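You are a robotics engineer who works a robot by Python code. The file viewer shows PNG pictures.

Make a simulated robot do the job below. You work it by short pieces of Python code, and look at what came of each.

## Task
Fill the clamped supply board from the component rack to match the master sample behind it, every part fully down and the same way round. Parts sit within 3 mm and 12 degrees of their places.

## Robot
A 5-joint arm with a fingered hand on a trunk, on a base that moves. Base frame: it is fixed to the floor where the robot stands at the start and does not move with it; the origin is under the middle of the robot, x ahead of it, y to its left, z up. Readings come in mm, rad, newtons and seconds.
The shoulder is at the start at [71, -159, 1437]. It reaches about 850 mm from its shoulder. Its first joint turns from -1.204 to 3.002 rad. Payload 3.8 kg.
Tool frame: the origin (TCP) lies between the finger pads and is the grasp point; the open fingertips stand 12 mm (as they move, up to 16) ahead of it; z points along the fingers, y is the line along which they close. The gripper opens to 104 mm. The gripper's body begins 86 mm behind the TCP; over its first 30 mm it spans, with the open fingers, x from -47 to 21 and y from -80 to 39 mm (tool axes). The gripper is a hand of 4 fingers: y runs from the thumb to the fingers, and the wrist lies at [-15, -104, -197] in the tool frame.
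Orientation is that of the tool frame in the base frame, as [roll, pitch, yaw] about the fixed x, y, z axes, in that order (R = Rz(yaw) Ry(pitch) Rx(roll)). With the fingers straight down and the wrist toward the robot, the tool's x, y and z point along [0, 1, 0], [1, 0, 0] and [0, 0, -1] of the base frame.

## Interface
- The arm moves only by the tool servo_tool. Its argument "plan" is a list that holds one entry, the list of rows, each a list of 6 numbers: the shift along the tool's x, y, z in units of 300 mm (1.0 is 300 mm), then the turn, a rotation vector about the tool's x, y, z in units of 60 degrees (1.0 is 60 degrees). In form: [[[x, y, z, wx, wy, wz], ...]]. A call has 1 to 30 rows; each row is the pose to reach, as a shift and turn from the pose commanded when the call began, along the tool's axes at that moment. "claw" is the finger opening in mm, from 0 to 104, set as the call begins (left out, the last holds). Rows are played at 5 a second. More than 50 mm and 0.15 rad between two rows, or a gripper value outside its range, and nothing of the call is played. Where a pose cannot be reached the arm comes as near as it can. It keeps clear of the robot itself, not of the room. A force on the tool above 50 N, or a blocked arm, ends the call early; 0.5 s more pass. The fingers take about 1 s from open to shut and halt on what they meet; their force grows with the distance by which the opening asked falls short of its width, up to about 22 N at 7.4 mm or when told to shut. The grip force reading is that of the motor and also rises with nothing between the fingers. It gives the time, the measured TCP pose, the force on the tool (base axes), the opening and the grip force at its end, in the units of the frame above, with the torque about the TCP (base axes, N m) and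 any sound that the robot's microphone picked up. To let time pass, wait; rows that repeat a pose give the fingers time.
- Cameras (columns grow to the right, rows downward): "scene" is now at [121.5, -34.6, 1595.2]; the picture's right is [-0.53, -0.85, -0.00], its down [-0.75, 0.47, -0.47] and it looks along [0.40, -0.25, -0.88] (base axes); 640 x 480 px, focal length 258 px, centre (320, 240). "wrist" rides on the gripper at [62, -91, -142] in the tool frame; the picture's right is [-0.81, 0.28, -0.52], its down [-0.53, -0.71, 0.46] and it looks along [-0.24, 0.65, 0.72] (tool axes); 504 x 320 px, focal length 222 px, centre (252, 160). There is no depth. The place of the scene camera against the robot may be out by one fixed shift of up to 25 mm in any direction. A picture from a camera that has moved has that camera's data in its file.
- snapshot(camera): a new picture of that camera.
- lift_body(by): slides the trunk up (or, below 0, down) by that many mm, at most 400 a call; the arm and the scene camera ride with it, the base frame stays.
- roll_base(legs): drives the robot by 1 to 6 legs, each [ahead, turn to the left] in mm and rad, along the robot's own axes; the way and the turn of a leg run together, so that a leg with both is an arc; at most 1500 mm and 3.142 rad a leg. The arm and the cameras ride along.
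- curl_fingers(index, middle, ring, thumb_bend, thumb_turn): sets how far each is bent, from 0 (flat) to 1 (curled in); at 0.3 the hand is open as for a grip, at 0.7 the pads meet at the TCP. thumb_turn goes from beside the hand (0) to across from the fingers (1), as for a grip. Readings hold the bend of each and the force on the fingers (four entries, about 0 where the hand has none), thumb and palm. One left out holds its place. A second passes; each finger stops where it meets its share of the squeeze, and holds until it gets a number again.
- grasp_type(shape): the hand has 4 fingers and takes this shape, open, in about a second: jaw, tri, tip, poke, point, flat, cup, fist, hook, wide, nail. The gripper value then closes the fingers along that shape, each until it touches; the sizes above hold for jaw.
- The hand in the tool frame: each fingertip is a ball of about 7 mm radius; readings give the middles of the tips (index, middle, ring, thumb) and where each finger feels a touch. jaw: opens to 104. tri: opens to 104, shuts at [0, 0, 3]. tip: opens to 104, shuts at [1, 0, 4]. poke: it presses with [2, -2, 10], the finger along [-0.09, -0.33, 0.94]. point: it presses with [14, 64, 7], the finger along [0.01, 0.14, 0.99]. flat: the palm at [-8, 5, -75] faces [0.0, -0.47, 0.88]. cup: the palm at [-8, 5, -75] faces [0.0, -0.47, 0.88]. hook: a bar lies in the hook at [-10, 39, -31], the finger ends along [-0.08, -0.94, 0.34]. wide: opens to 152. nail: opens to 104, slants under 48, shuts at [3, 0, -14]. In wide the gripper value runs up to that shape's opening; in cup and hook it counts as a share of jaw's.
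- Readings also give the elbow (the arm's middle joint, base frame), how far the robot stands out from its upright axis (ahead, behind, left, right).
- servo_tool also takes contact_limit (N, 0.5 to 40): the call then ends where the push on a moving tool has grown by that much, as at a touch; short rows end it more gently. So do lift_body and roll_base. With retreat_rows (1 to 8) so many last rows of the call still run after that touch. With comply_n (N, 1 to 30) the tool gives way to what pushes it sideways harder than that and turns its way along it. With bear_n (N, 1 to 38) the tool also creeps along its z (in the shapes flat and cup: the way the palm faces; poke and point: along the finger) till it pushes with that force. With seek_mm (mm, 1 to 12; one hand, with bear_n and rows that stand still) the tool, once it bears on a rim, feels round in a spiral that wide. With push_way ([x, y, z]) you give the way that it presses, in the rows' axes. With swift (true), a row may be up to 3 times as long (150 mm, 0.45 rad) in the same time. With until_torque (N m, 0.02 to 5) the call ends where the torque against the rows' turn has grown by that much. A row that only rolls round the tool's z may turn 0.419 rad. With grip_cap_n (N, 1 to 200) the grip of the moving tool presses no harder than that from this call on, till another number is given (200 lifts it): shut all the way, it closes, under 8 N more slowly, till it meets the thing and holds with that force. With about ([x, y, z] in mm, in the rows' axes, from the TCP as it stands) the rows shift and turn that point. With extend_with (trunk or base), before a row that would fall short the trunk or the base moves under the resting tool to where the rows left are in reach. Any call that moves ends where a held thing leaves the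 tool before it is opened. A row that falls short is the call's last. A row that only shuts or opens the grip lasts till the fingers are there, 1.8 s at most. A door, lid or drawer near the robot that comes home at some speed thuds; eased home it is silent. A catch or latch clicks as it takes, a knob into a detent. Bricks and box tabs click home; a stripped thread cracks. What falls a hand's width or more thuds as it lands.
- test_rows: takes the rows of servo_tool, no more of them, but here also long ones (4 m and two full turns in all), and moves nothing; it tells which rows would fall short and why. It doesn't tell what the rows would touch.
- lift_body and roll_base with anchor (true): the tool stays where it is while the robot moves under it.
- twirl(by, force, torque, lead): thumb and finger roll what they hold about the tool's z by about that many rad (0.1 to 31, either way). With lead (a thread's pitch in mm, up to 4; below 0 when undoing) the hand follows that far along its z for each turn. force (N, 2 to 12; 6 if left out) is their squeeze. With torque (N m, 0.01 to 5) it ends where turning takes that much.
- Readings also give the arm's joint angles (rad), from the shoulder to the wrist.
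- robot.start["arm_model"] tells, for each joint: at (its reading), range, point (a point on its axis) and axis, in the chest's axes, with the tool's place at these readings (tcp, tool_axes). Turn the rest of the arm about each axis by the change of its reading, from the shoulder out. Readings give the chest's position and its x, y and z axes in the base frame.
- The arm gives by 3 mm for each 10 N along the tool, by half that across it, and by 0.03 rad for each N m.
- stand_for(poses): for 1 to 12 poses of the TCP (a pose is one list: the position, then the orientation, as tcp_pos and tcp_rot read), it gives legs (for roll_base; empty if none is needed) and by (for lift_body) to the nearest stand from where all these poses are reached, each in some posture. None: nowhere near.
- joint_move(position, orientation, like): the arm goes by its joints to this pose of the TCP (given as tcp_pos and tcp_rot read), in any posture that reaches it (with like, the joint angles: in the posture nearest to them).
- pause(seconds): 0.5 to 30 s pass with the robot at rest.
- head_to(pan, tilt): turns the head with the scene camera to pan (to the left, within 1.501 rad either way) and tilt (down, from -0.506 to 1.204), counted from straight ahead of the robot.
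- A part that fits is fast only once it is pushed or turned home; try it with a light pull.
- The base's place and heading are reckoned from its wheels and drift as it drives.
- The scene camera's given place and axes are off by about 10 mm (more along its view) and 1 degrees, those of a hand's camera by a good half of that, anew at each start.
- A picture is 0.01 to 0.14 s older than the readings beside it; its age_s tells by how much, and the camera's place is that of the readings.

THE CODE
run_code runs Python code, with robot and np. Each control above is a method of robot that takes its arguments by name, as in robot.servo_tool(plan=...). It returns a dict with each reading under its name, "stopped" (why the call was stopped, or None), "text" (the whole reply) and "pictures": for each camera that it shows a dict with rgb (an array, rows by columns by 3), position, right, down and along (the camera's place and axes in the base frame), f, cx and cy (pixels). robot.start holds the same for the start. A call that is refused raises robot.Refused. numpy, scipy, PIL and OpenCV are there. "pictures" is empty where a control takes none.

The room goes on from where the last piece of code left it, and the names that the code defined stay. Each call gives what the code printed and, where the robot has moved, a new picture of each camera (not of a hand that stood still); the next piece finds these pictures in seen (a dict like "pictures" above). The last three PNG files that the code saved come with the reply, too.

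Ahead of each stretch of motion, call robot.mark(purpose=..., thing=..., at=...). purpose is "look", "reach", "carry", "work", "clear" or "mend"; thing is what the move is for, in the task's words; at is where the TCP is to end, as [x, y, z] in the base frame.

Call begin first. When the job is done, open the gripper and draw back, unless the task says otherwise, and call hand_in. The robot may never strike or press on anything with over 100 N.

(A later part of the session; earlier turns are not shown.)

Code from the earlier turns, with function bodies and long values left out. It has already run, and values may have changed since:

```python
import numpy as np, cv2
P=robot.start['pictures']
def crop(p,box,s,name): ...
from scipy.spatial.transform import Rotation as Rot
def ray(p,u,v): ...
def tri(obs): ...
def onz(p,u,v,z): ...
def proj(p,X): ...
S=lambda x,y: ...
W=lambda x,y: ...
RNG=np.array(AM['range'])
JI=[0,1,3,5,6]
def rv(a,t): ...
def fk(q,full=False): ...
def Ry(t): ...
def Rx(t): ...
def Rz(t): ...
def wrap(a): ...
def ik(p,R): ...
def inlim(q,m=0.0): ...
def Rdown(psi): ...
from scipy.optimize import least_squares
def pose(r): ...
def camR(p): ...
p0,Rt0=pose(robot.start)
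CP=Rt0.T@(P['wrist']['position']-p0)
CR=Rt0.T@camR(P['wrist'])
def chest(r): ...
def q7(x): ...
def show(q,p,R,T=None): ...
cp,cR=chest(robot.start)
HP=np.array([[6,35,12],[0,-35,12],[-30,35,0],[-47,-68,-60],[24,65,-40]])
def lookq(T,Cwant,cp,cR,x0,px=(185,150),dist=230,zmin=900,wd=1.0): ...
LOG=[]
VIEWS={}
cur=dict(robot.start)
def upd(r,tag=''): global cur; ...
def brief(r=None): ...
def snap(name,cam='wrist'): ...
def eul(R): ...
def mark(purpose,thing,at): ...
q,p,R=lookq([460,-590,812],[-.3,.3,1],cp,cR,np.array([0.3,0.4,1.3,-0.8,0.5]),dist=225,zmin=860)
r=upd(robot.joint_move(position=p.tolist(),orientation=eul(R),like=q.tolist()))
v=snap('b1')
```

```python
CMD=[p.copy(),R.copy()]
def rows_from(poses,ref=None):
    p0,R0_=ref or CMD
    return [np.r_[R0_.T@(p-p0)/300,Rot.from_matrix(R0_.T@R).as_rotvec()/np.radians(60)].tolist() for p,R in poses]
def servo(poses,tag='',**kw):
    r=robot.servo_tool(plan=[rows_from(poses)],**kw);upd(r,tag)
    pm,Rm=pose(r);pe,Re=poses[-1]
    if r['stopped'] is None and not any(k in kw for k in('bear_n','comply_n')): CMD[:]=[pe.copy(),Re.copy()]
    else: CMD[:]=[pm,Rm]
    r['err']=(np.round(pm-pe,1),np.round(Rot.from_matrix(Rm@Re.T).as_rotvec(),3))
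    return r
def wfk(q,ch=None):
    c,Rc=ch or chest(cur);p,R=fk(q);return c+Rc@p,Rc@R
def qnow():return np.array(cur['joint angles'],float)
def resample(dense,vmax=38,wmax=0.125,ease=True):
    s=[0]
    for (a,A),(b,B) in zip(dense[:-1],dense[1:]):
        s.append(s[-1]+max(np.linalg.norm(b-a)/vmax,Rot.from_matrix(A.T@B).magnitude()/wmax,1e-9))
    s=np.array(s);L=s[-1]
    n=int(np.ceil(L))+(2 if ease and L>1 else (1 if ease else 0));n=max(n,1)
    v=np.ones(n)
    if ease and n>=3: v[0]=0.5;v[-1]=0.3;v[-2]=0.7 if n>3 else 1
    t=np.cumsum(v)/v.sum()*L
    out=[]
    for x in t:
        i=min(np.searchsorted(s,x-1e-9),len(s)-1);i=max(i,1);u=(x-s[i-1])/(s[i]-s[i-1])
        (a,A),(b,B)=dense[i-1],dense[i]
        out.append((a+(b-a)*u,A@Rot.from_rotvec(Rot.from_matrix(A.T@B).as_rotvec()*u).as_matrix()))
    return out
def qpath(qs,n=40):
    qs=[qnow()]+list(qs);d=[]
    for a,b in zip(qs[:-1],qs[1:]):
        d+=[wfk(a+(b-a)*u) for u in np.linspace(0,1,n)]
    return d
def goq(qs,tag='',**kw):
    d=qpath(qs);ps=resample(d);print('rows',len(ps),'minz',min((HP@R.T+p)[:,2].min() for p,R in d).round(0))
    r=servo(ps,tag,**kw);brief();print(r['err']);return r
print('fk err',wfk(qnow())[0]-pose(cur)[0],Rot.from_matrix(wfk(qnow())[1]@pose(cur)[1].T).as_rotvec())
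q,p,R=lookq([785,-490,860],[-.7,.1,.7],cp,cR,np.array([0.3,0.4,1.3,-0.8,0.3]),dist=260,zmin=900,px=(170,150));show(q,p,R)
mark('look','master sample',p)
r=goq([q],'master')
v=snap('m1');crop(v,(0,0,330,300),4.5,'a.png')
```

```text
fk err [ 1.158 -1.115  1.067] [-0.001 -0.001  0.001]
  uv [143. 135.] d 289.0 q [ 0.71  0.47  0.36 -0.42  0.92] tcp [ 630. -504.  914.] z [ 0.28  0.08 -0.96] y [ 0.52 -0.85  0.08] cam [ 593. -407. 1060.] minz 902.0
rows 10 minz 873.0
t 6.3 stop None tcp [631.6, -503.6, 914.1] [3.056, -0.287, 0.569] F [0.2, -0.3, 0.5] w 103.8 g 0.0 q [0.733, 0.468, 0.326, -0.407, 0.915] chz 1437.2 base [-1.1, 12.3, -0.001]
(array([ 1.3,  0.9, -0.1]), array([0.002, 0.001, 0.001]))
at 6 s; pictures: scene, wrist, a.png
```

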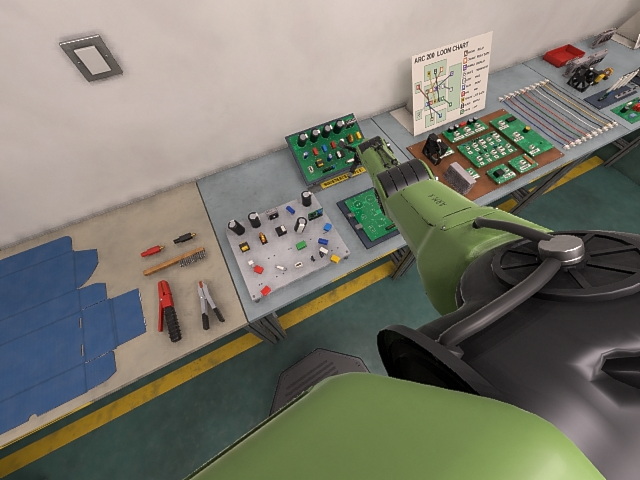

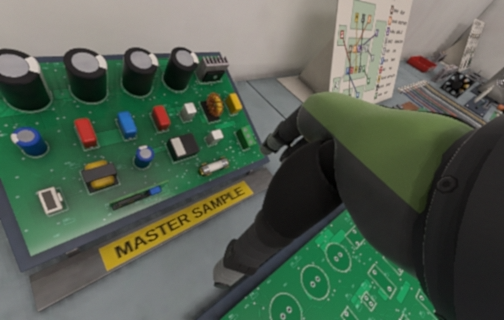

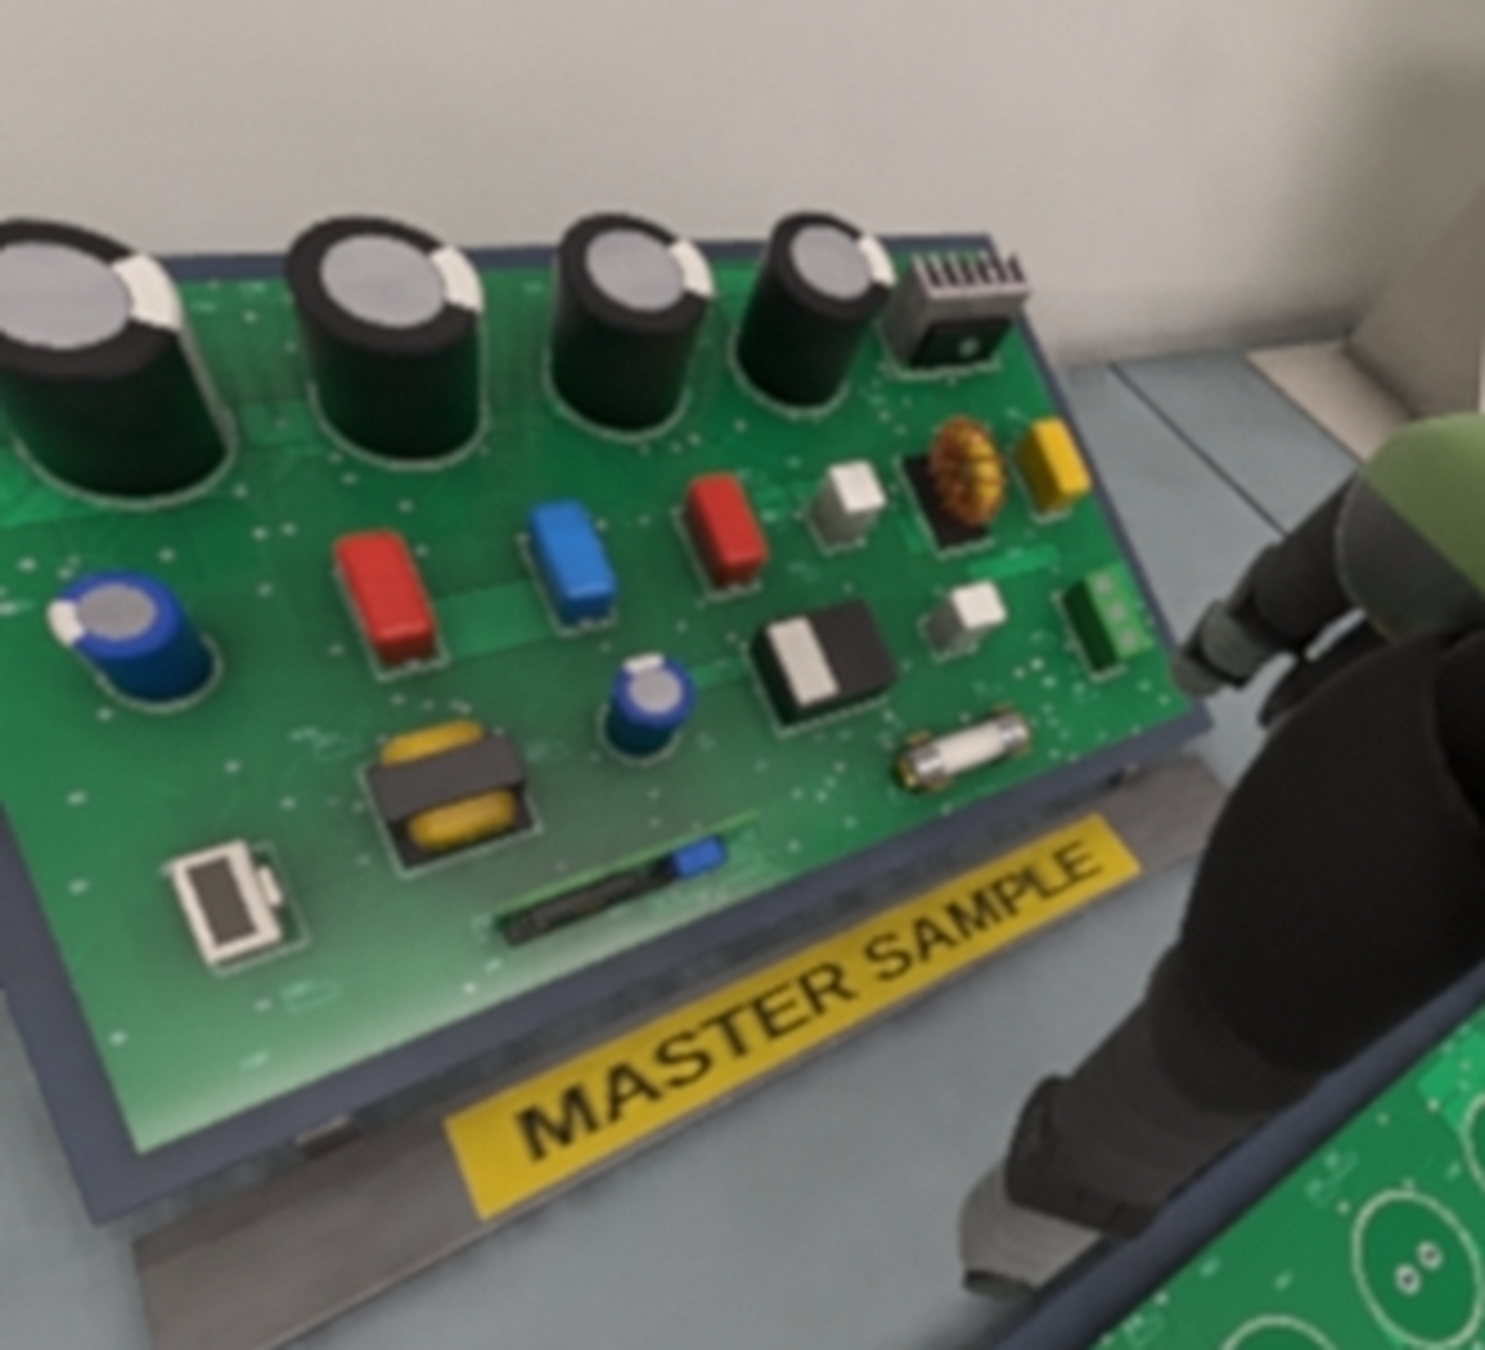

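```python
q,p,R=lookq([470,-490,812],[-.3,.3,1],cp,cR,np.array([0.3,0.4,1.3,-0.8,0.3]),dist=235,zmin=880,px=(165,150));show(q,p,R)
mark('look','supply board',p)
r=goq([q],'b2')
v=snap('b2');crop(v,(0,0,330,320),4,'a.png')
```

```text
uv [143. 143.] d 234.0 q [ 0.06  0.64  1.31 -1.05  0.3 ] tcp [ 428. -539.  914.] z [-0.3  -0.41 -0.86] y [ 0.9  -0.42 -0.11] cam [ 409. -392. 1016.] minz 899.0
rows 11 minz 882.0
t 8.9 stop None tcp [427.5, -539.1, 914.1] [-3.015, 0.52, 1.199] F [-0.3, -0.9, 0.8] w 103.8 g 0.1 q [0.065, 0.648, 1.302, -1.044, 0.297] chz 1437.2 base [-1.1, 12.3, -0.001]
(array([-0.7, -0.6,  0.4]), array([-0.002, -0.001,  0.002]))
at 9 s; pictures: scene, wrist, a.png
```

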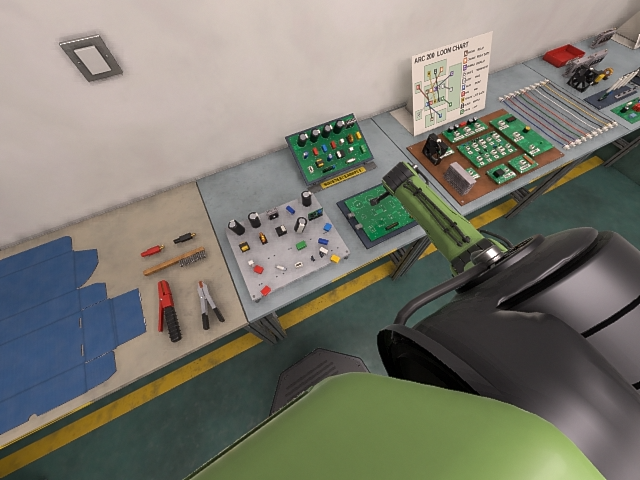

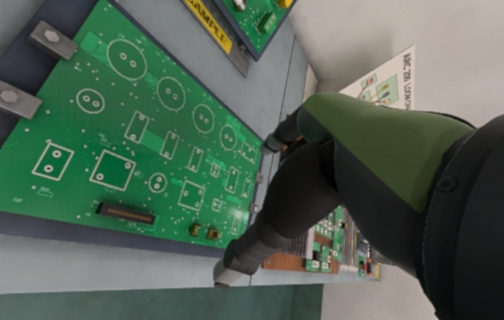

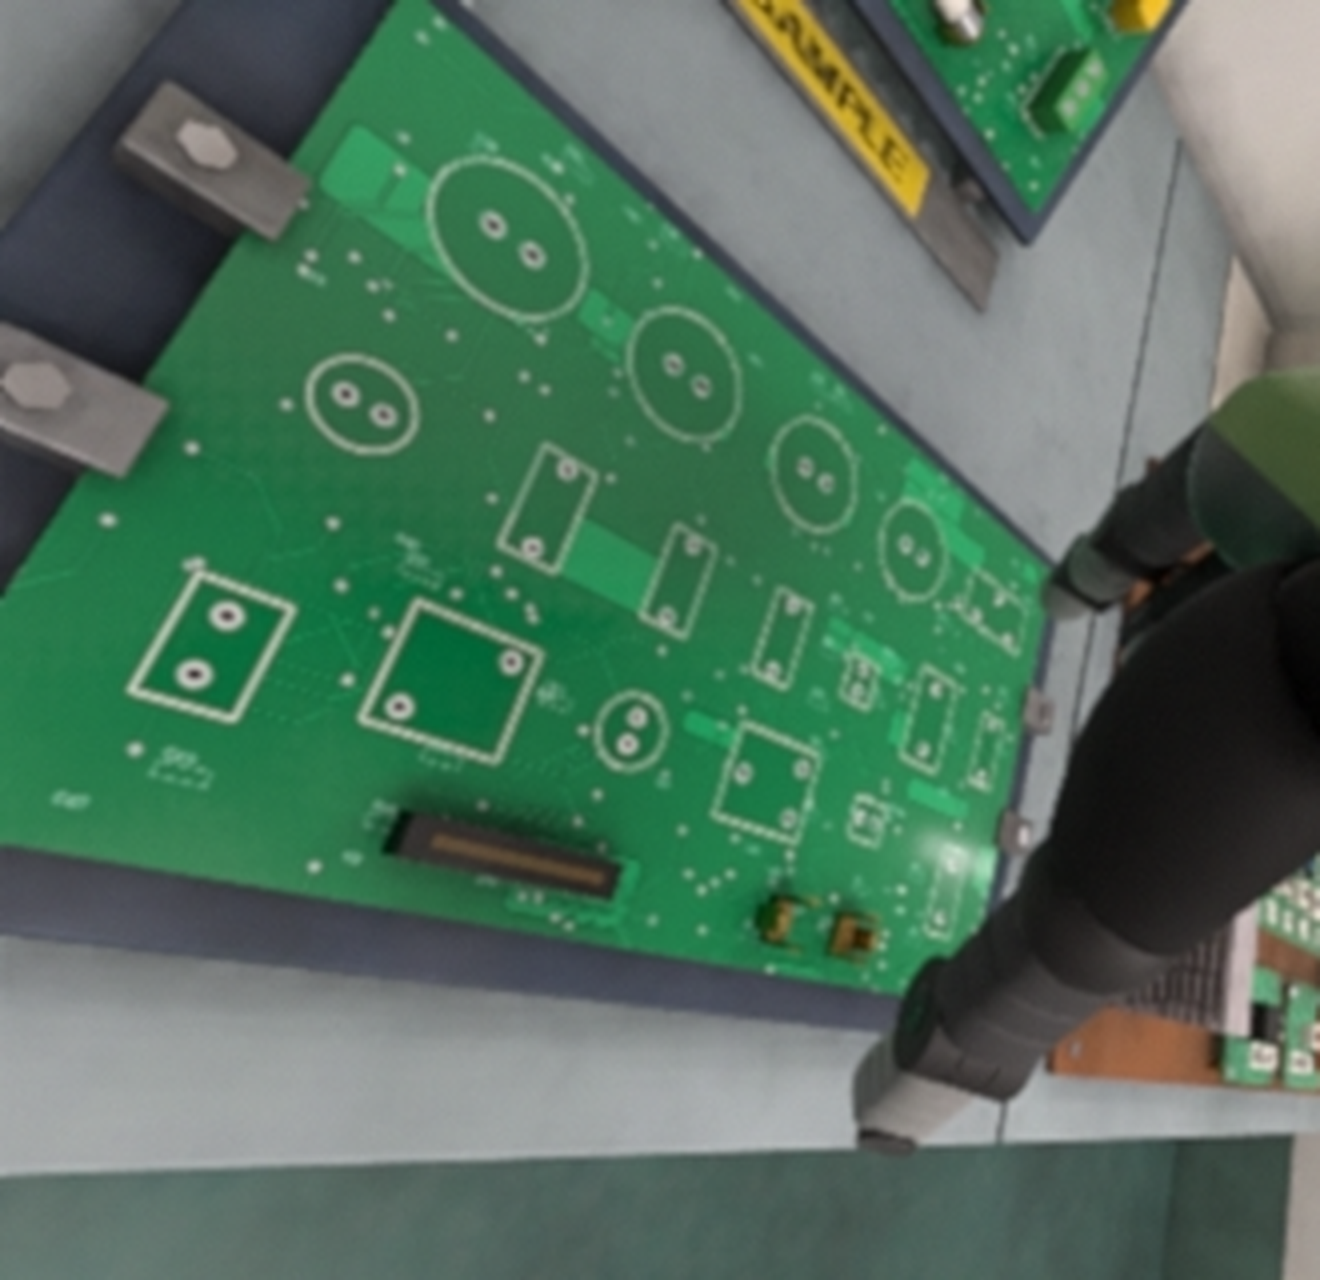

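```python
q,p,R=lookq([455,-240,835],[-.3,.1,1],cp,cR,np.array([0.3,0.4,1.3,-0.8,0.3]),dist=220,zmin=897,px=(150,150));show(q,p,R)
mark('look','component rack',p)
qm=(q+qnow())/2;qm[3]+=0.05
r=goq([q],'r1')
v=snap('r1');crop(v,(0,0,330,320),4.5,'a.png')
```

```text
uv [136. 153.] d 224.0 q [-0.03  0.34  1.73 -1.26  0.14] tcp [ 441. -321.  915.] z [-0.2  -0.25 -0.95] y [ 0.97 -0.16 -0.16] cam [ 388. -212. 1047.] minz 900.0
rows 8 minz 885.0
t 10.8 stop None tcp [440.5, -321.4, 918.9] [-2.976, 0.285, 1.456] F [0.1, 0.3, 0.3] w 103.8 g 0.1 q [-0.033, 0.344, 1.745, -1.271, 0.134] chz 1437.2 base [-1.1, 12.3, -0.001]
(array([ 0. , -0.7,  3.7]), array([-0.004, -0.001,  0.003]))
at 11 s; pictures: scene, wrist, a.png
```

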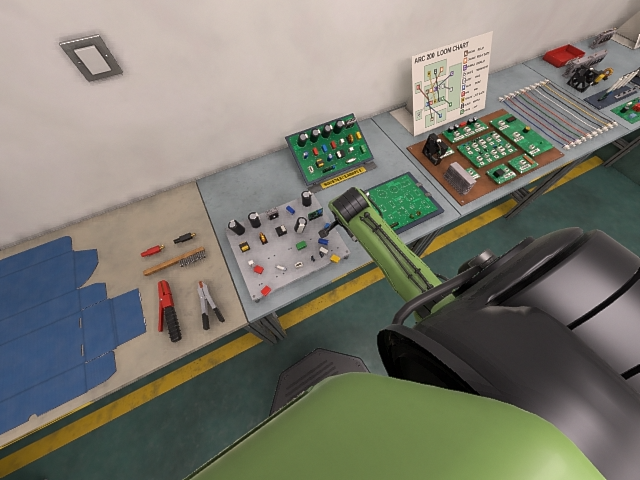

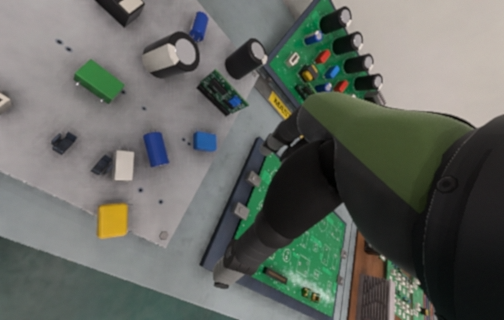

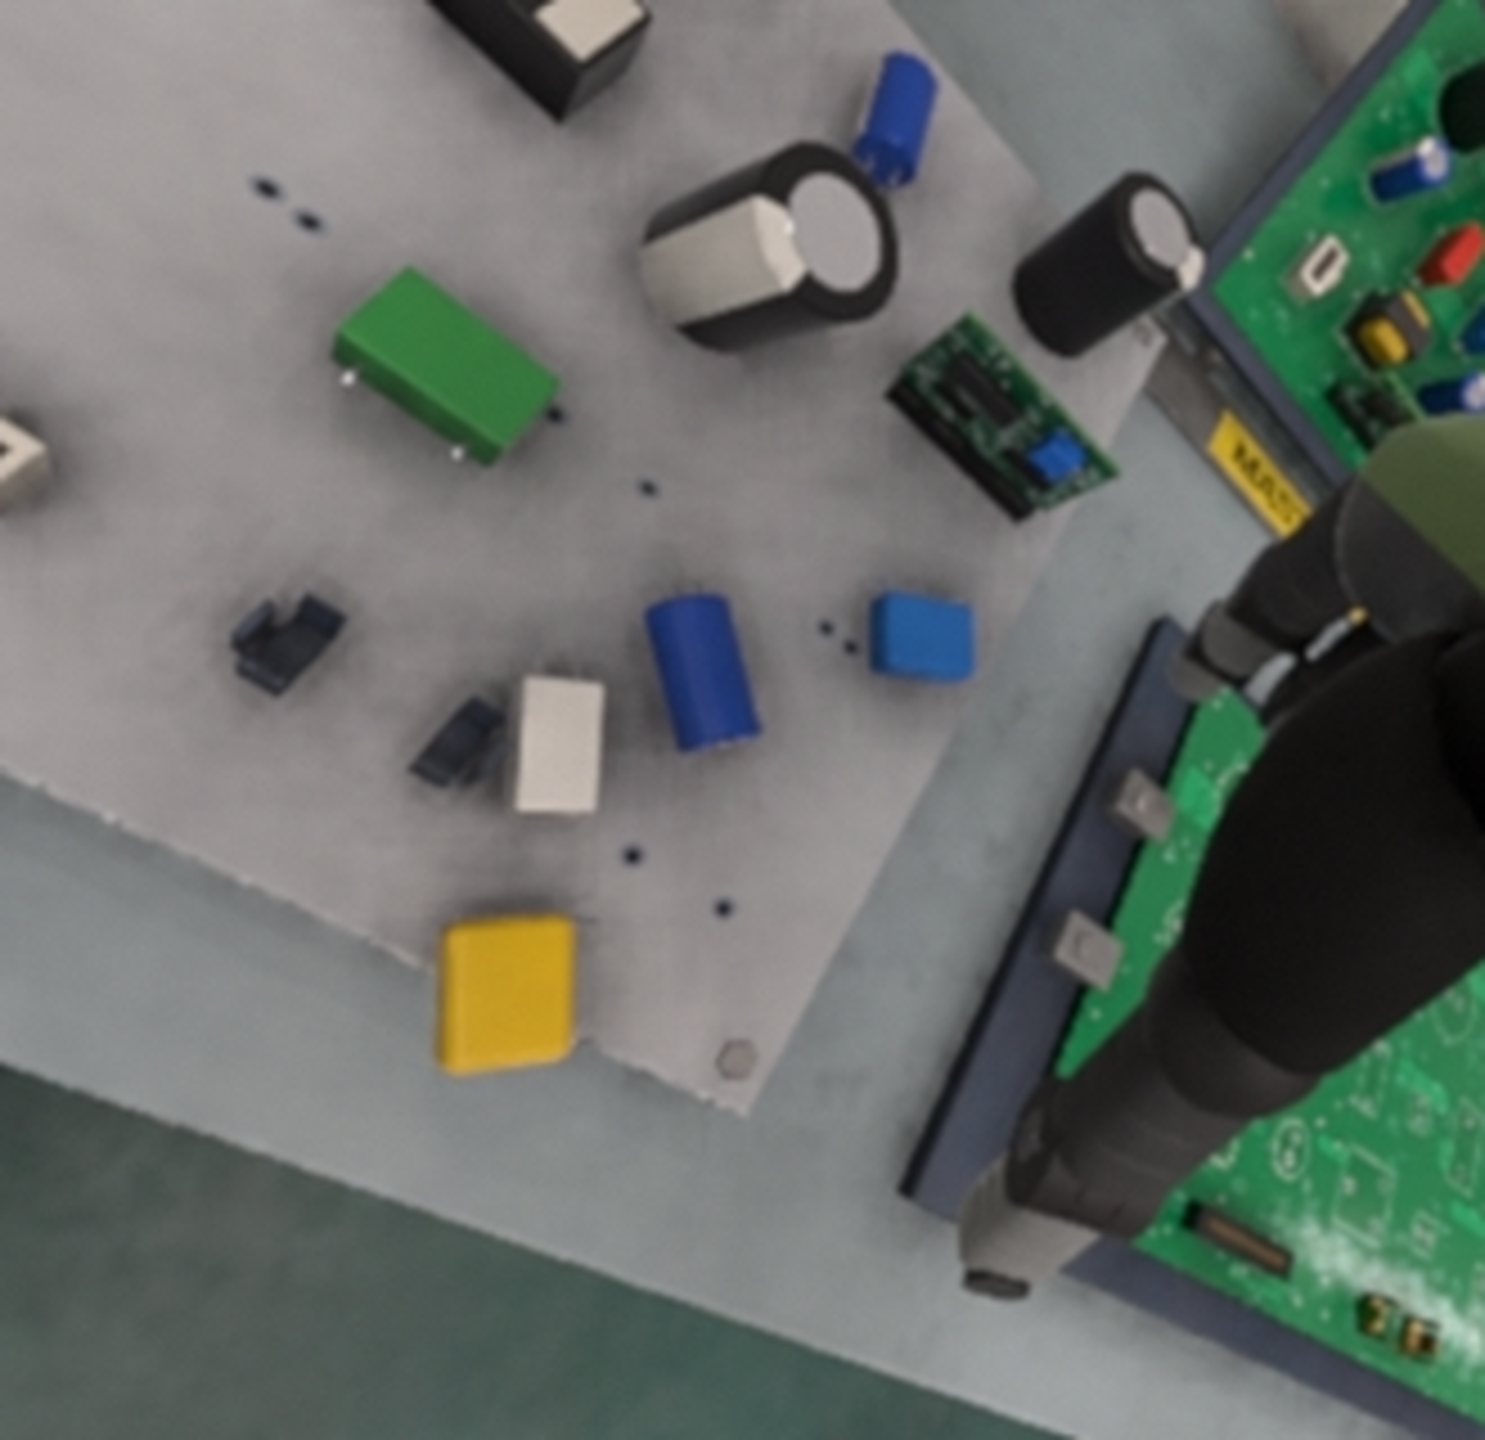

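```python
V=VIEWS
print(tri([(V['r1'],835/4.5,230/4.5),S(461,603)]))
print(tri([(V['r1'],1162/4.5,225/4.5),S(480,470),W(538,15)]))
print(tri([(V['r1'],737/4.5,1058/4.5),S(684,758),W(56,411)]))
print(tri([(V['r1'],723/4.5,908/4.5),W(82,330)]),tri([(V['r1'],825/4.5,627/4.5),W(242,217)]))
print(tri([(V['b1'],383/3.5,214/3.5),(V['b2'],805/4,467/4)]),tri([(V['b1'],384/3.5,606/3.5),(V['b2'],742/4,773/4),W(830,782)]))
r=upd(robot.pause(seconds=0.5)) if False else None
s=robot.snapshot(camera='wrist');print({k:v for k,v in s.items() if k!='pictures'}, s['pictures']['wrist']['position'],V['r1']['position'])
```

```text
(array([ 525.534, -221.2  ,  901.119]), [np.float64(0.09530206148639922), np.float64(0.09530206148633368)])
(array([ 628.429, -291.614,  879.819]), [np.float64(3.284494499589245), np.float64(3.204402690356282), np.float64(2.3141961551342836)])
(array([ 395.094, -301.95 ,  827.225]), [np.float64(5.458576909045922), np.float64(9.55374167772859), np.float64(4.684991381841605)])
(array([ 426.956, -282.295,  827.328]), [np.float64(0.3803470176005797), np.float64(0.3803470176006634)]) (array([ 497.052, -273.642,  827.746]), [np.float64(0.9748195449530721), np.float64(0.974819544952925)])
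(array([ 538.135, -562.092,  796.248]), [np.float64(0.23735542236711935), np.float64(0.23735542236706555)]) (array([ 435.571, -562.125,  800.85 ]), [np.float64(2.0272606650561777), np.float64(0.5910091361734292), np.float64(2.0658387065582464)])
{'stopped': None, 'text': 'taken', 'taken': ''} [ 386.5 -209.5 1049.1] [ 386.5 -209.5 1049.1]
at 11 s; pictures: none, as the robot has not moved
```

```python
q,p,R=lookq([600,-210,840],[-.25,.0,1],cp,cR,np.array([0.3,0.4,1.3,-0.8,0.3]),dist=220,zmin=915,px=(150,160));show(q,p,R)
mark('look','component rack',p)
qm=(q+qnow())/2;qm[3]+=0.03
r=goq([qm,q],'r2')
v=snap('r2');crop(v,(0,0,330,320),4.5,'a.png')
```

```text
uv [120. 173.] d 231.0 q [ 0.43  0.21  1.18 -1.04 -0.12] tcp [ 610. -292.  930.] z [-0.08 -0.25 -0.96] y [ 1.   -0.   -0.08] cam [ 531. -197. 1060.] minz 917.0
rows 7 minz 900.0
t 12.6 stop None tcp [610.2, -291.6, 933.3] [-3.059, 0.251, 1.588] F [0.1, -0.4, 1.4] w 103.8 g 0.0 q [0.44, 0.206, 1.175, -1.037, -0.122] chz 1437.2 base [-1.1, 12.3, -0.001]
(array([0.2, 0.8, 3.1]), array([ 0.001, -0.002,  0.001]))
at 13 s; pictures: scene, wrist, a.png
```

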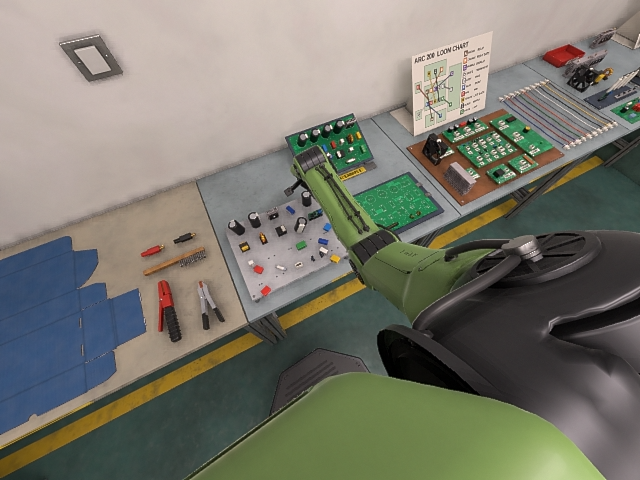

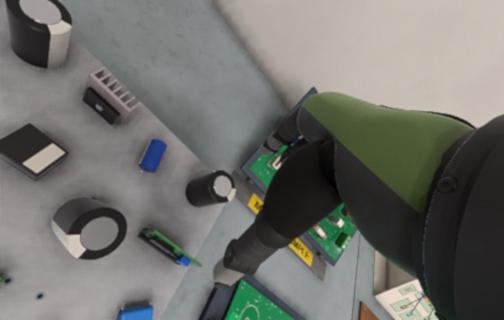

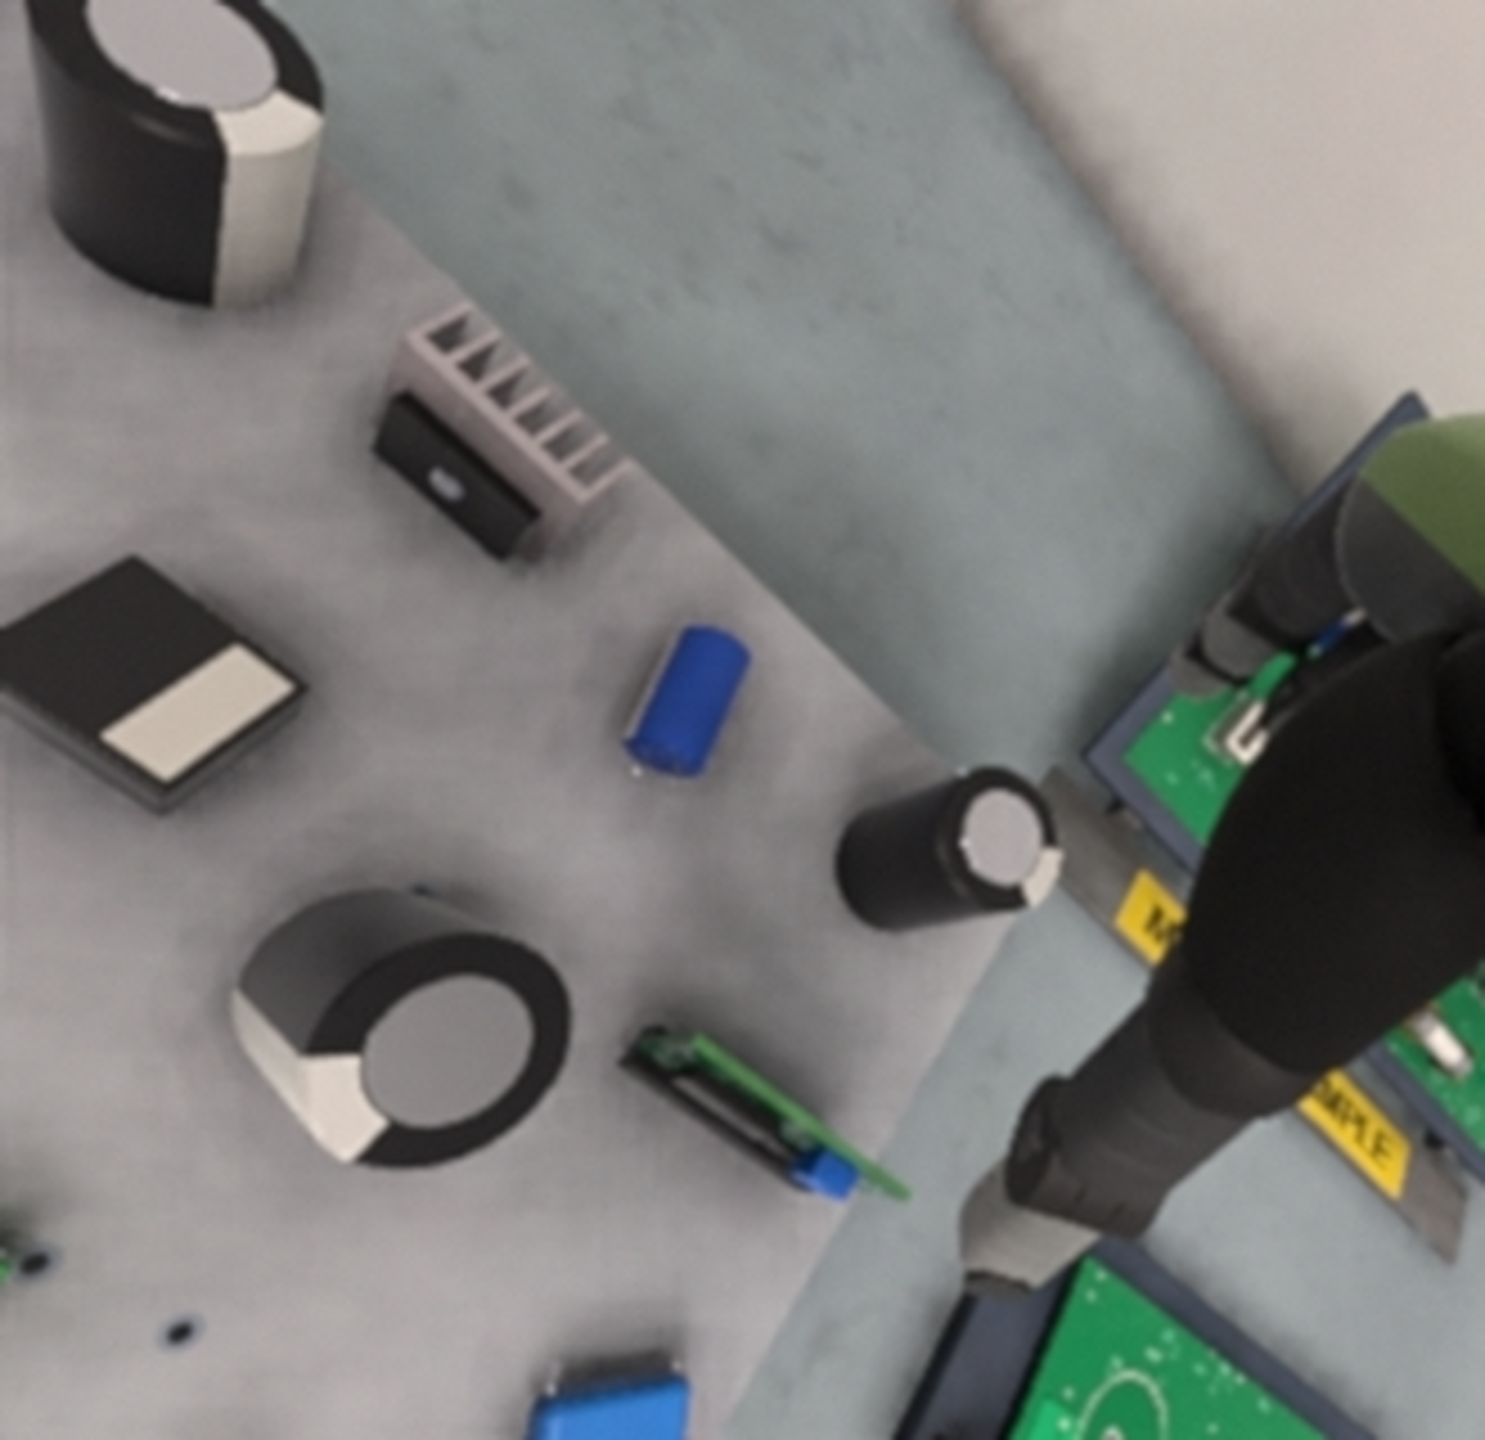

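```python
q,p,R=lookq([600,-70,840],[-.25,.1,1],cp,cR,np.array([0.3,0.4,1.3,-0.8,0.3]),dist=220,zmin=915,px=(150,170));show(q,p,R)
mark('look','component rack',p)
r=goq([q],'r3')
v=snap('r3');crop(v,(0,0,330,320),4.5,'a.png')
```

```text
uv [134. 204.] d 230.0 q [ 0.46 -0.04  1.14 -0.95 -0.34] tcp [ 637. -126.  928.] z [ 0.04 -0.16 -0.99] y [ 0.96  0.29 -0.01] cam [ 528.  -71. 1059.] minz 917.0
rows 7 minz 910.0
t 14.4 stop None tcp [637.4, -126.0, 926.5] [-3.129, 0.163, 1.861] F [-0.2, 0.1, -0.1] w 103.8 g 0.0 q [0.469, -0.044, 1.124, -0.944, -0.337] chz 1437.2 base [-1.1, 12.3, -0.001]
(array([ 0.5,  0.2, -1.1]), array([ 0.003,  0.001, -0.003]))
at 14 s; pictures: scene, wrist, a.png
```

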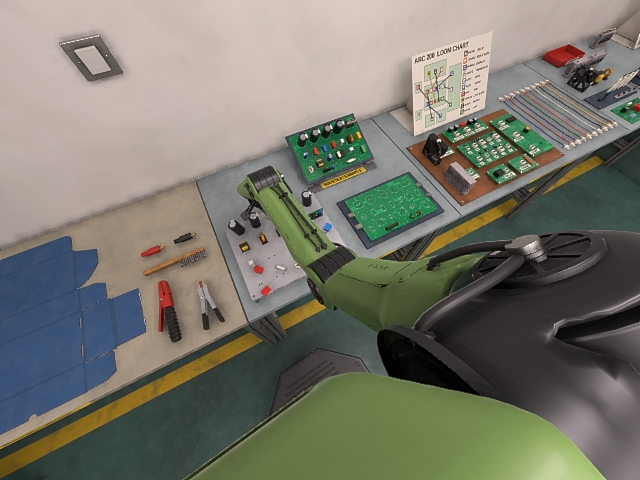

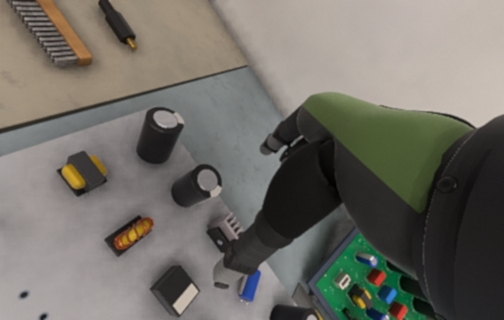

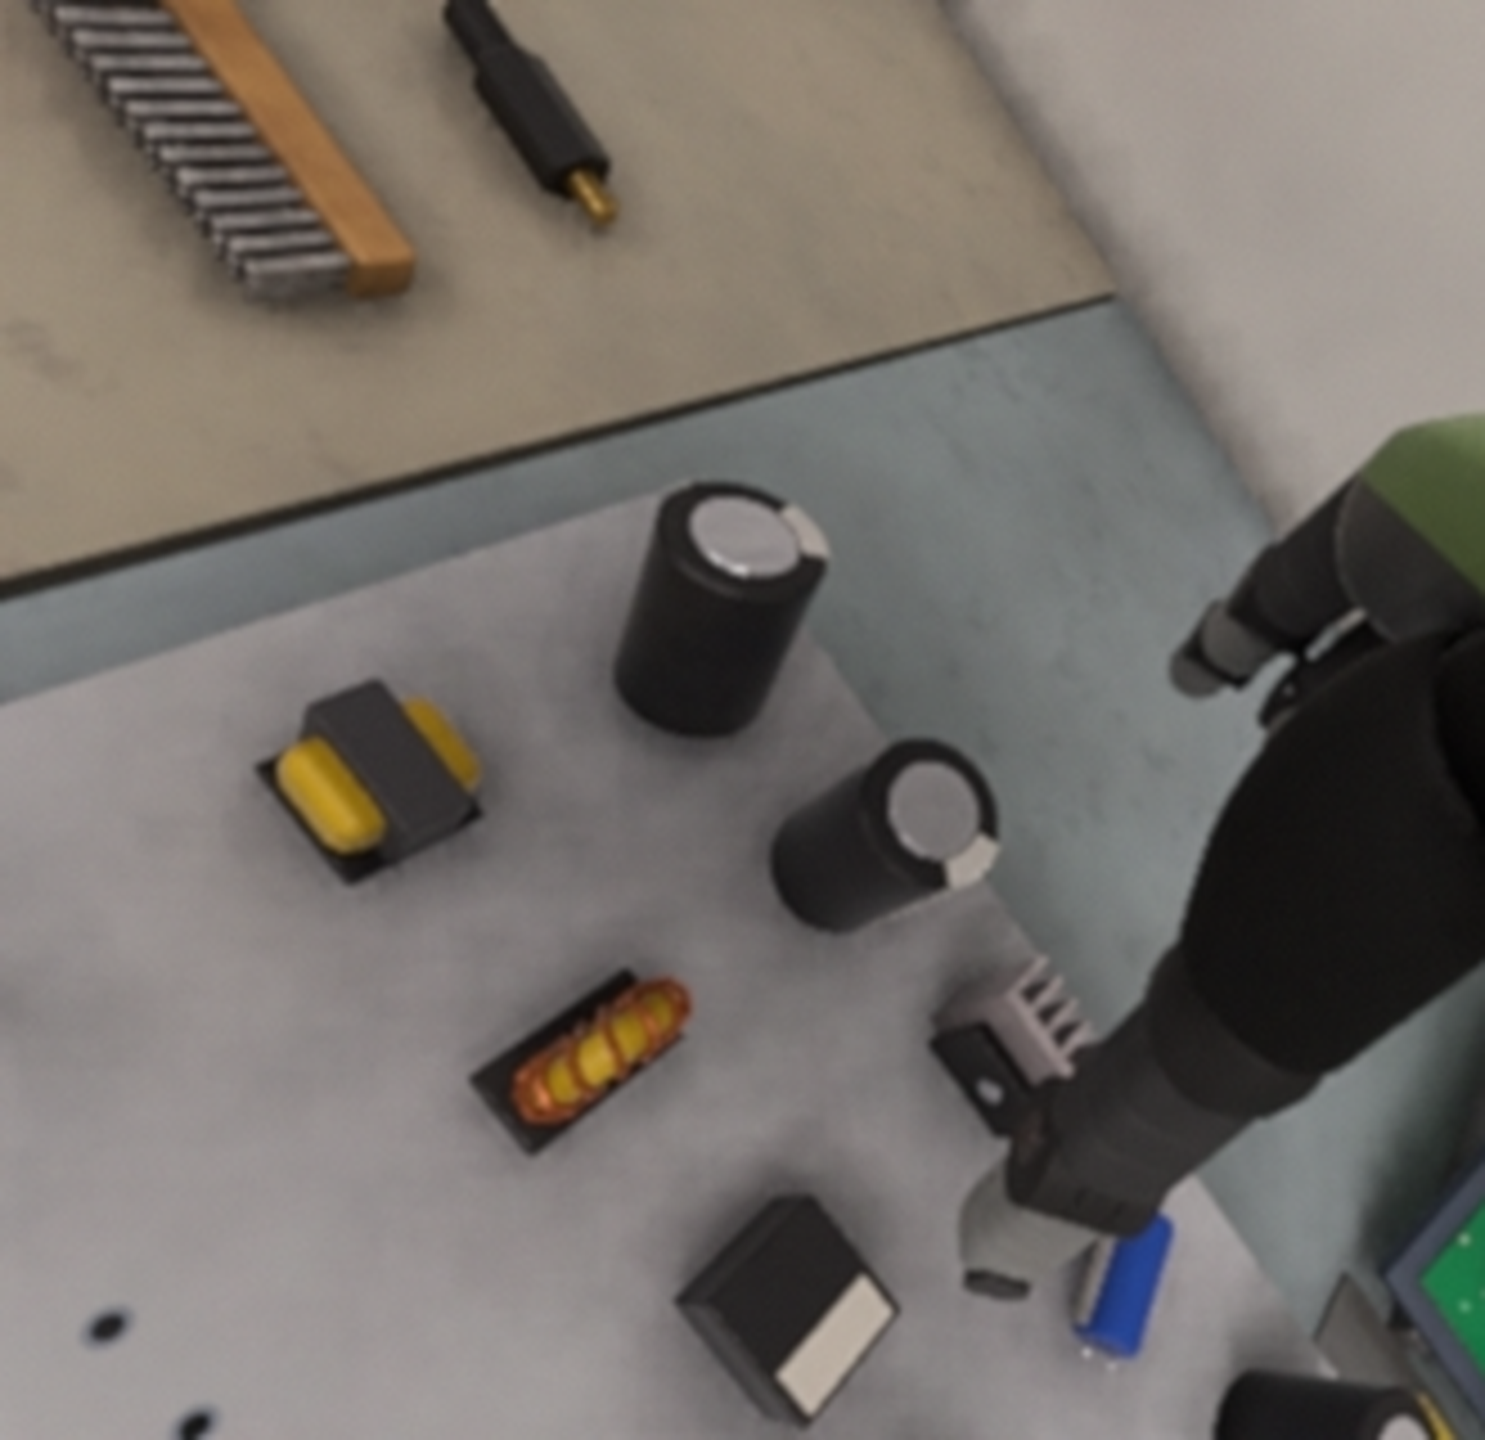

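```python
q,p,R=lookq([455,-60,832],[-.25,.1,1],cp,cR,np.array([0.3,0.4,1.3,-0.8,0.3]),dist=210,zmin=890,px=(140,170));show(q,p,R)
mark('look','component rack',p)
qm=(q+qnow())/2;qm[3]+=0.04
r=goq([qm,q],'r4')
v=snap('r4');crop(v,(0,0,330,320),4.5,'a.png')
```

```text
uv [136. 202.] d 218.0 q [ 0.02 -0.06  1.66 -1.06 -0.3 ] tcp [ 493. -122.  903.] z [ 0.   -0.12 -0.99] y [ 0.97  0.24 -0.03] cam [ 391.  -68. 1040.] minz 892.0
rows 6 minz 889.0
t 16.1 stop None tcp [492.6, -121.8, 901.8] [-3.117, 0.117, 1.821] F [0.0, -1.0, -0.1] w 103.8 g 0.0 q [0.028, -0.063, 1.658, -1.056, -0.305] chz 1437.2 base [-1.1, 12.3, -0.001]
(array([-0.5,  0.1, -1.1]), array([-0.002, -0.003,  0.004]))
at 16 s; pictures: scene, wrist, a.png
```

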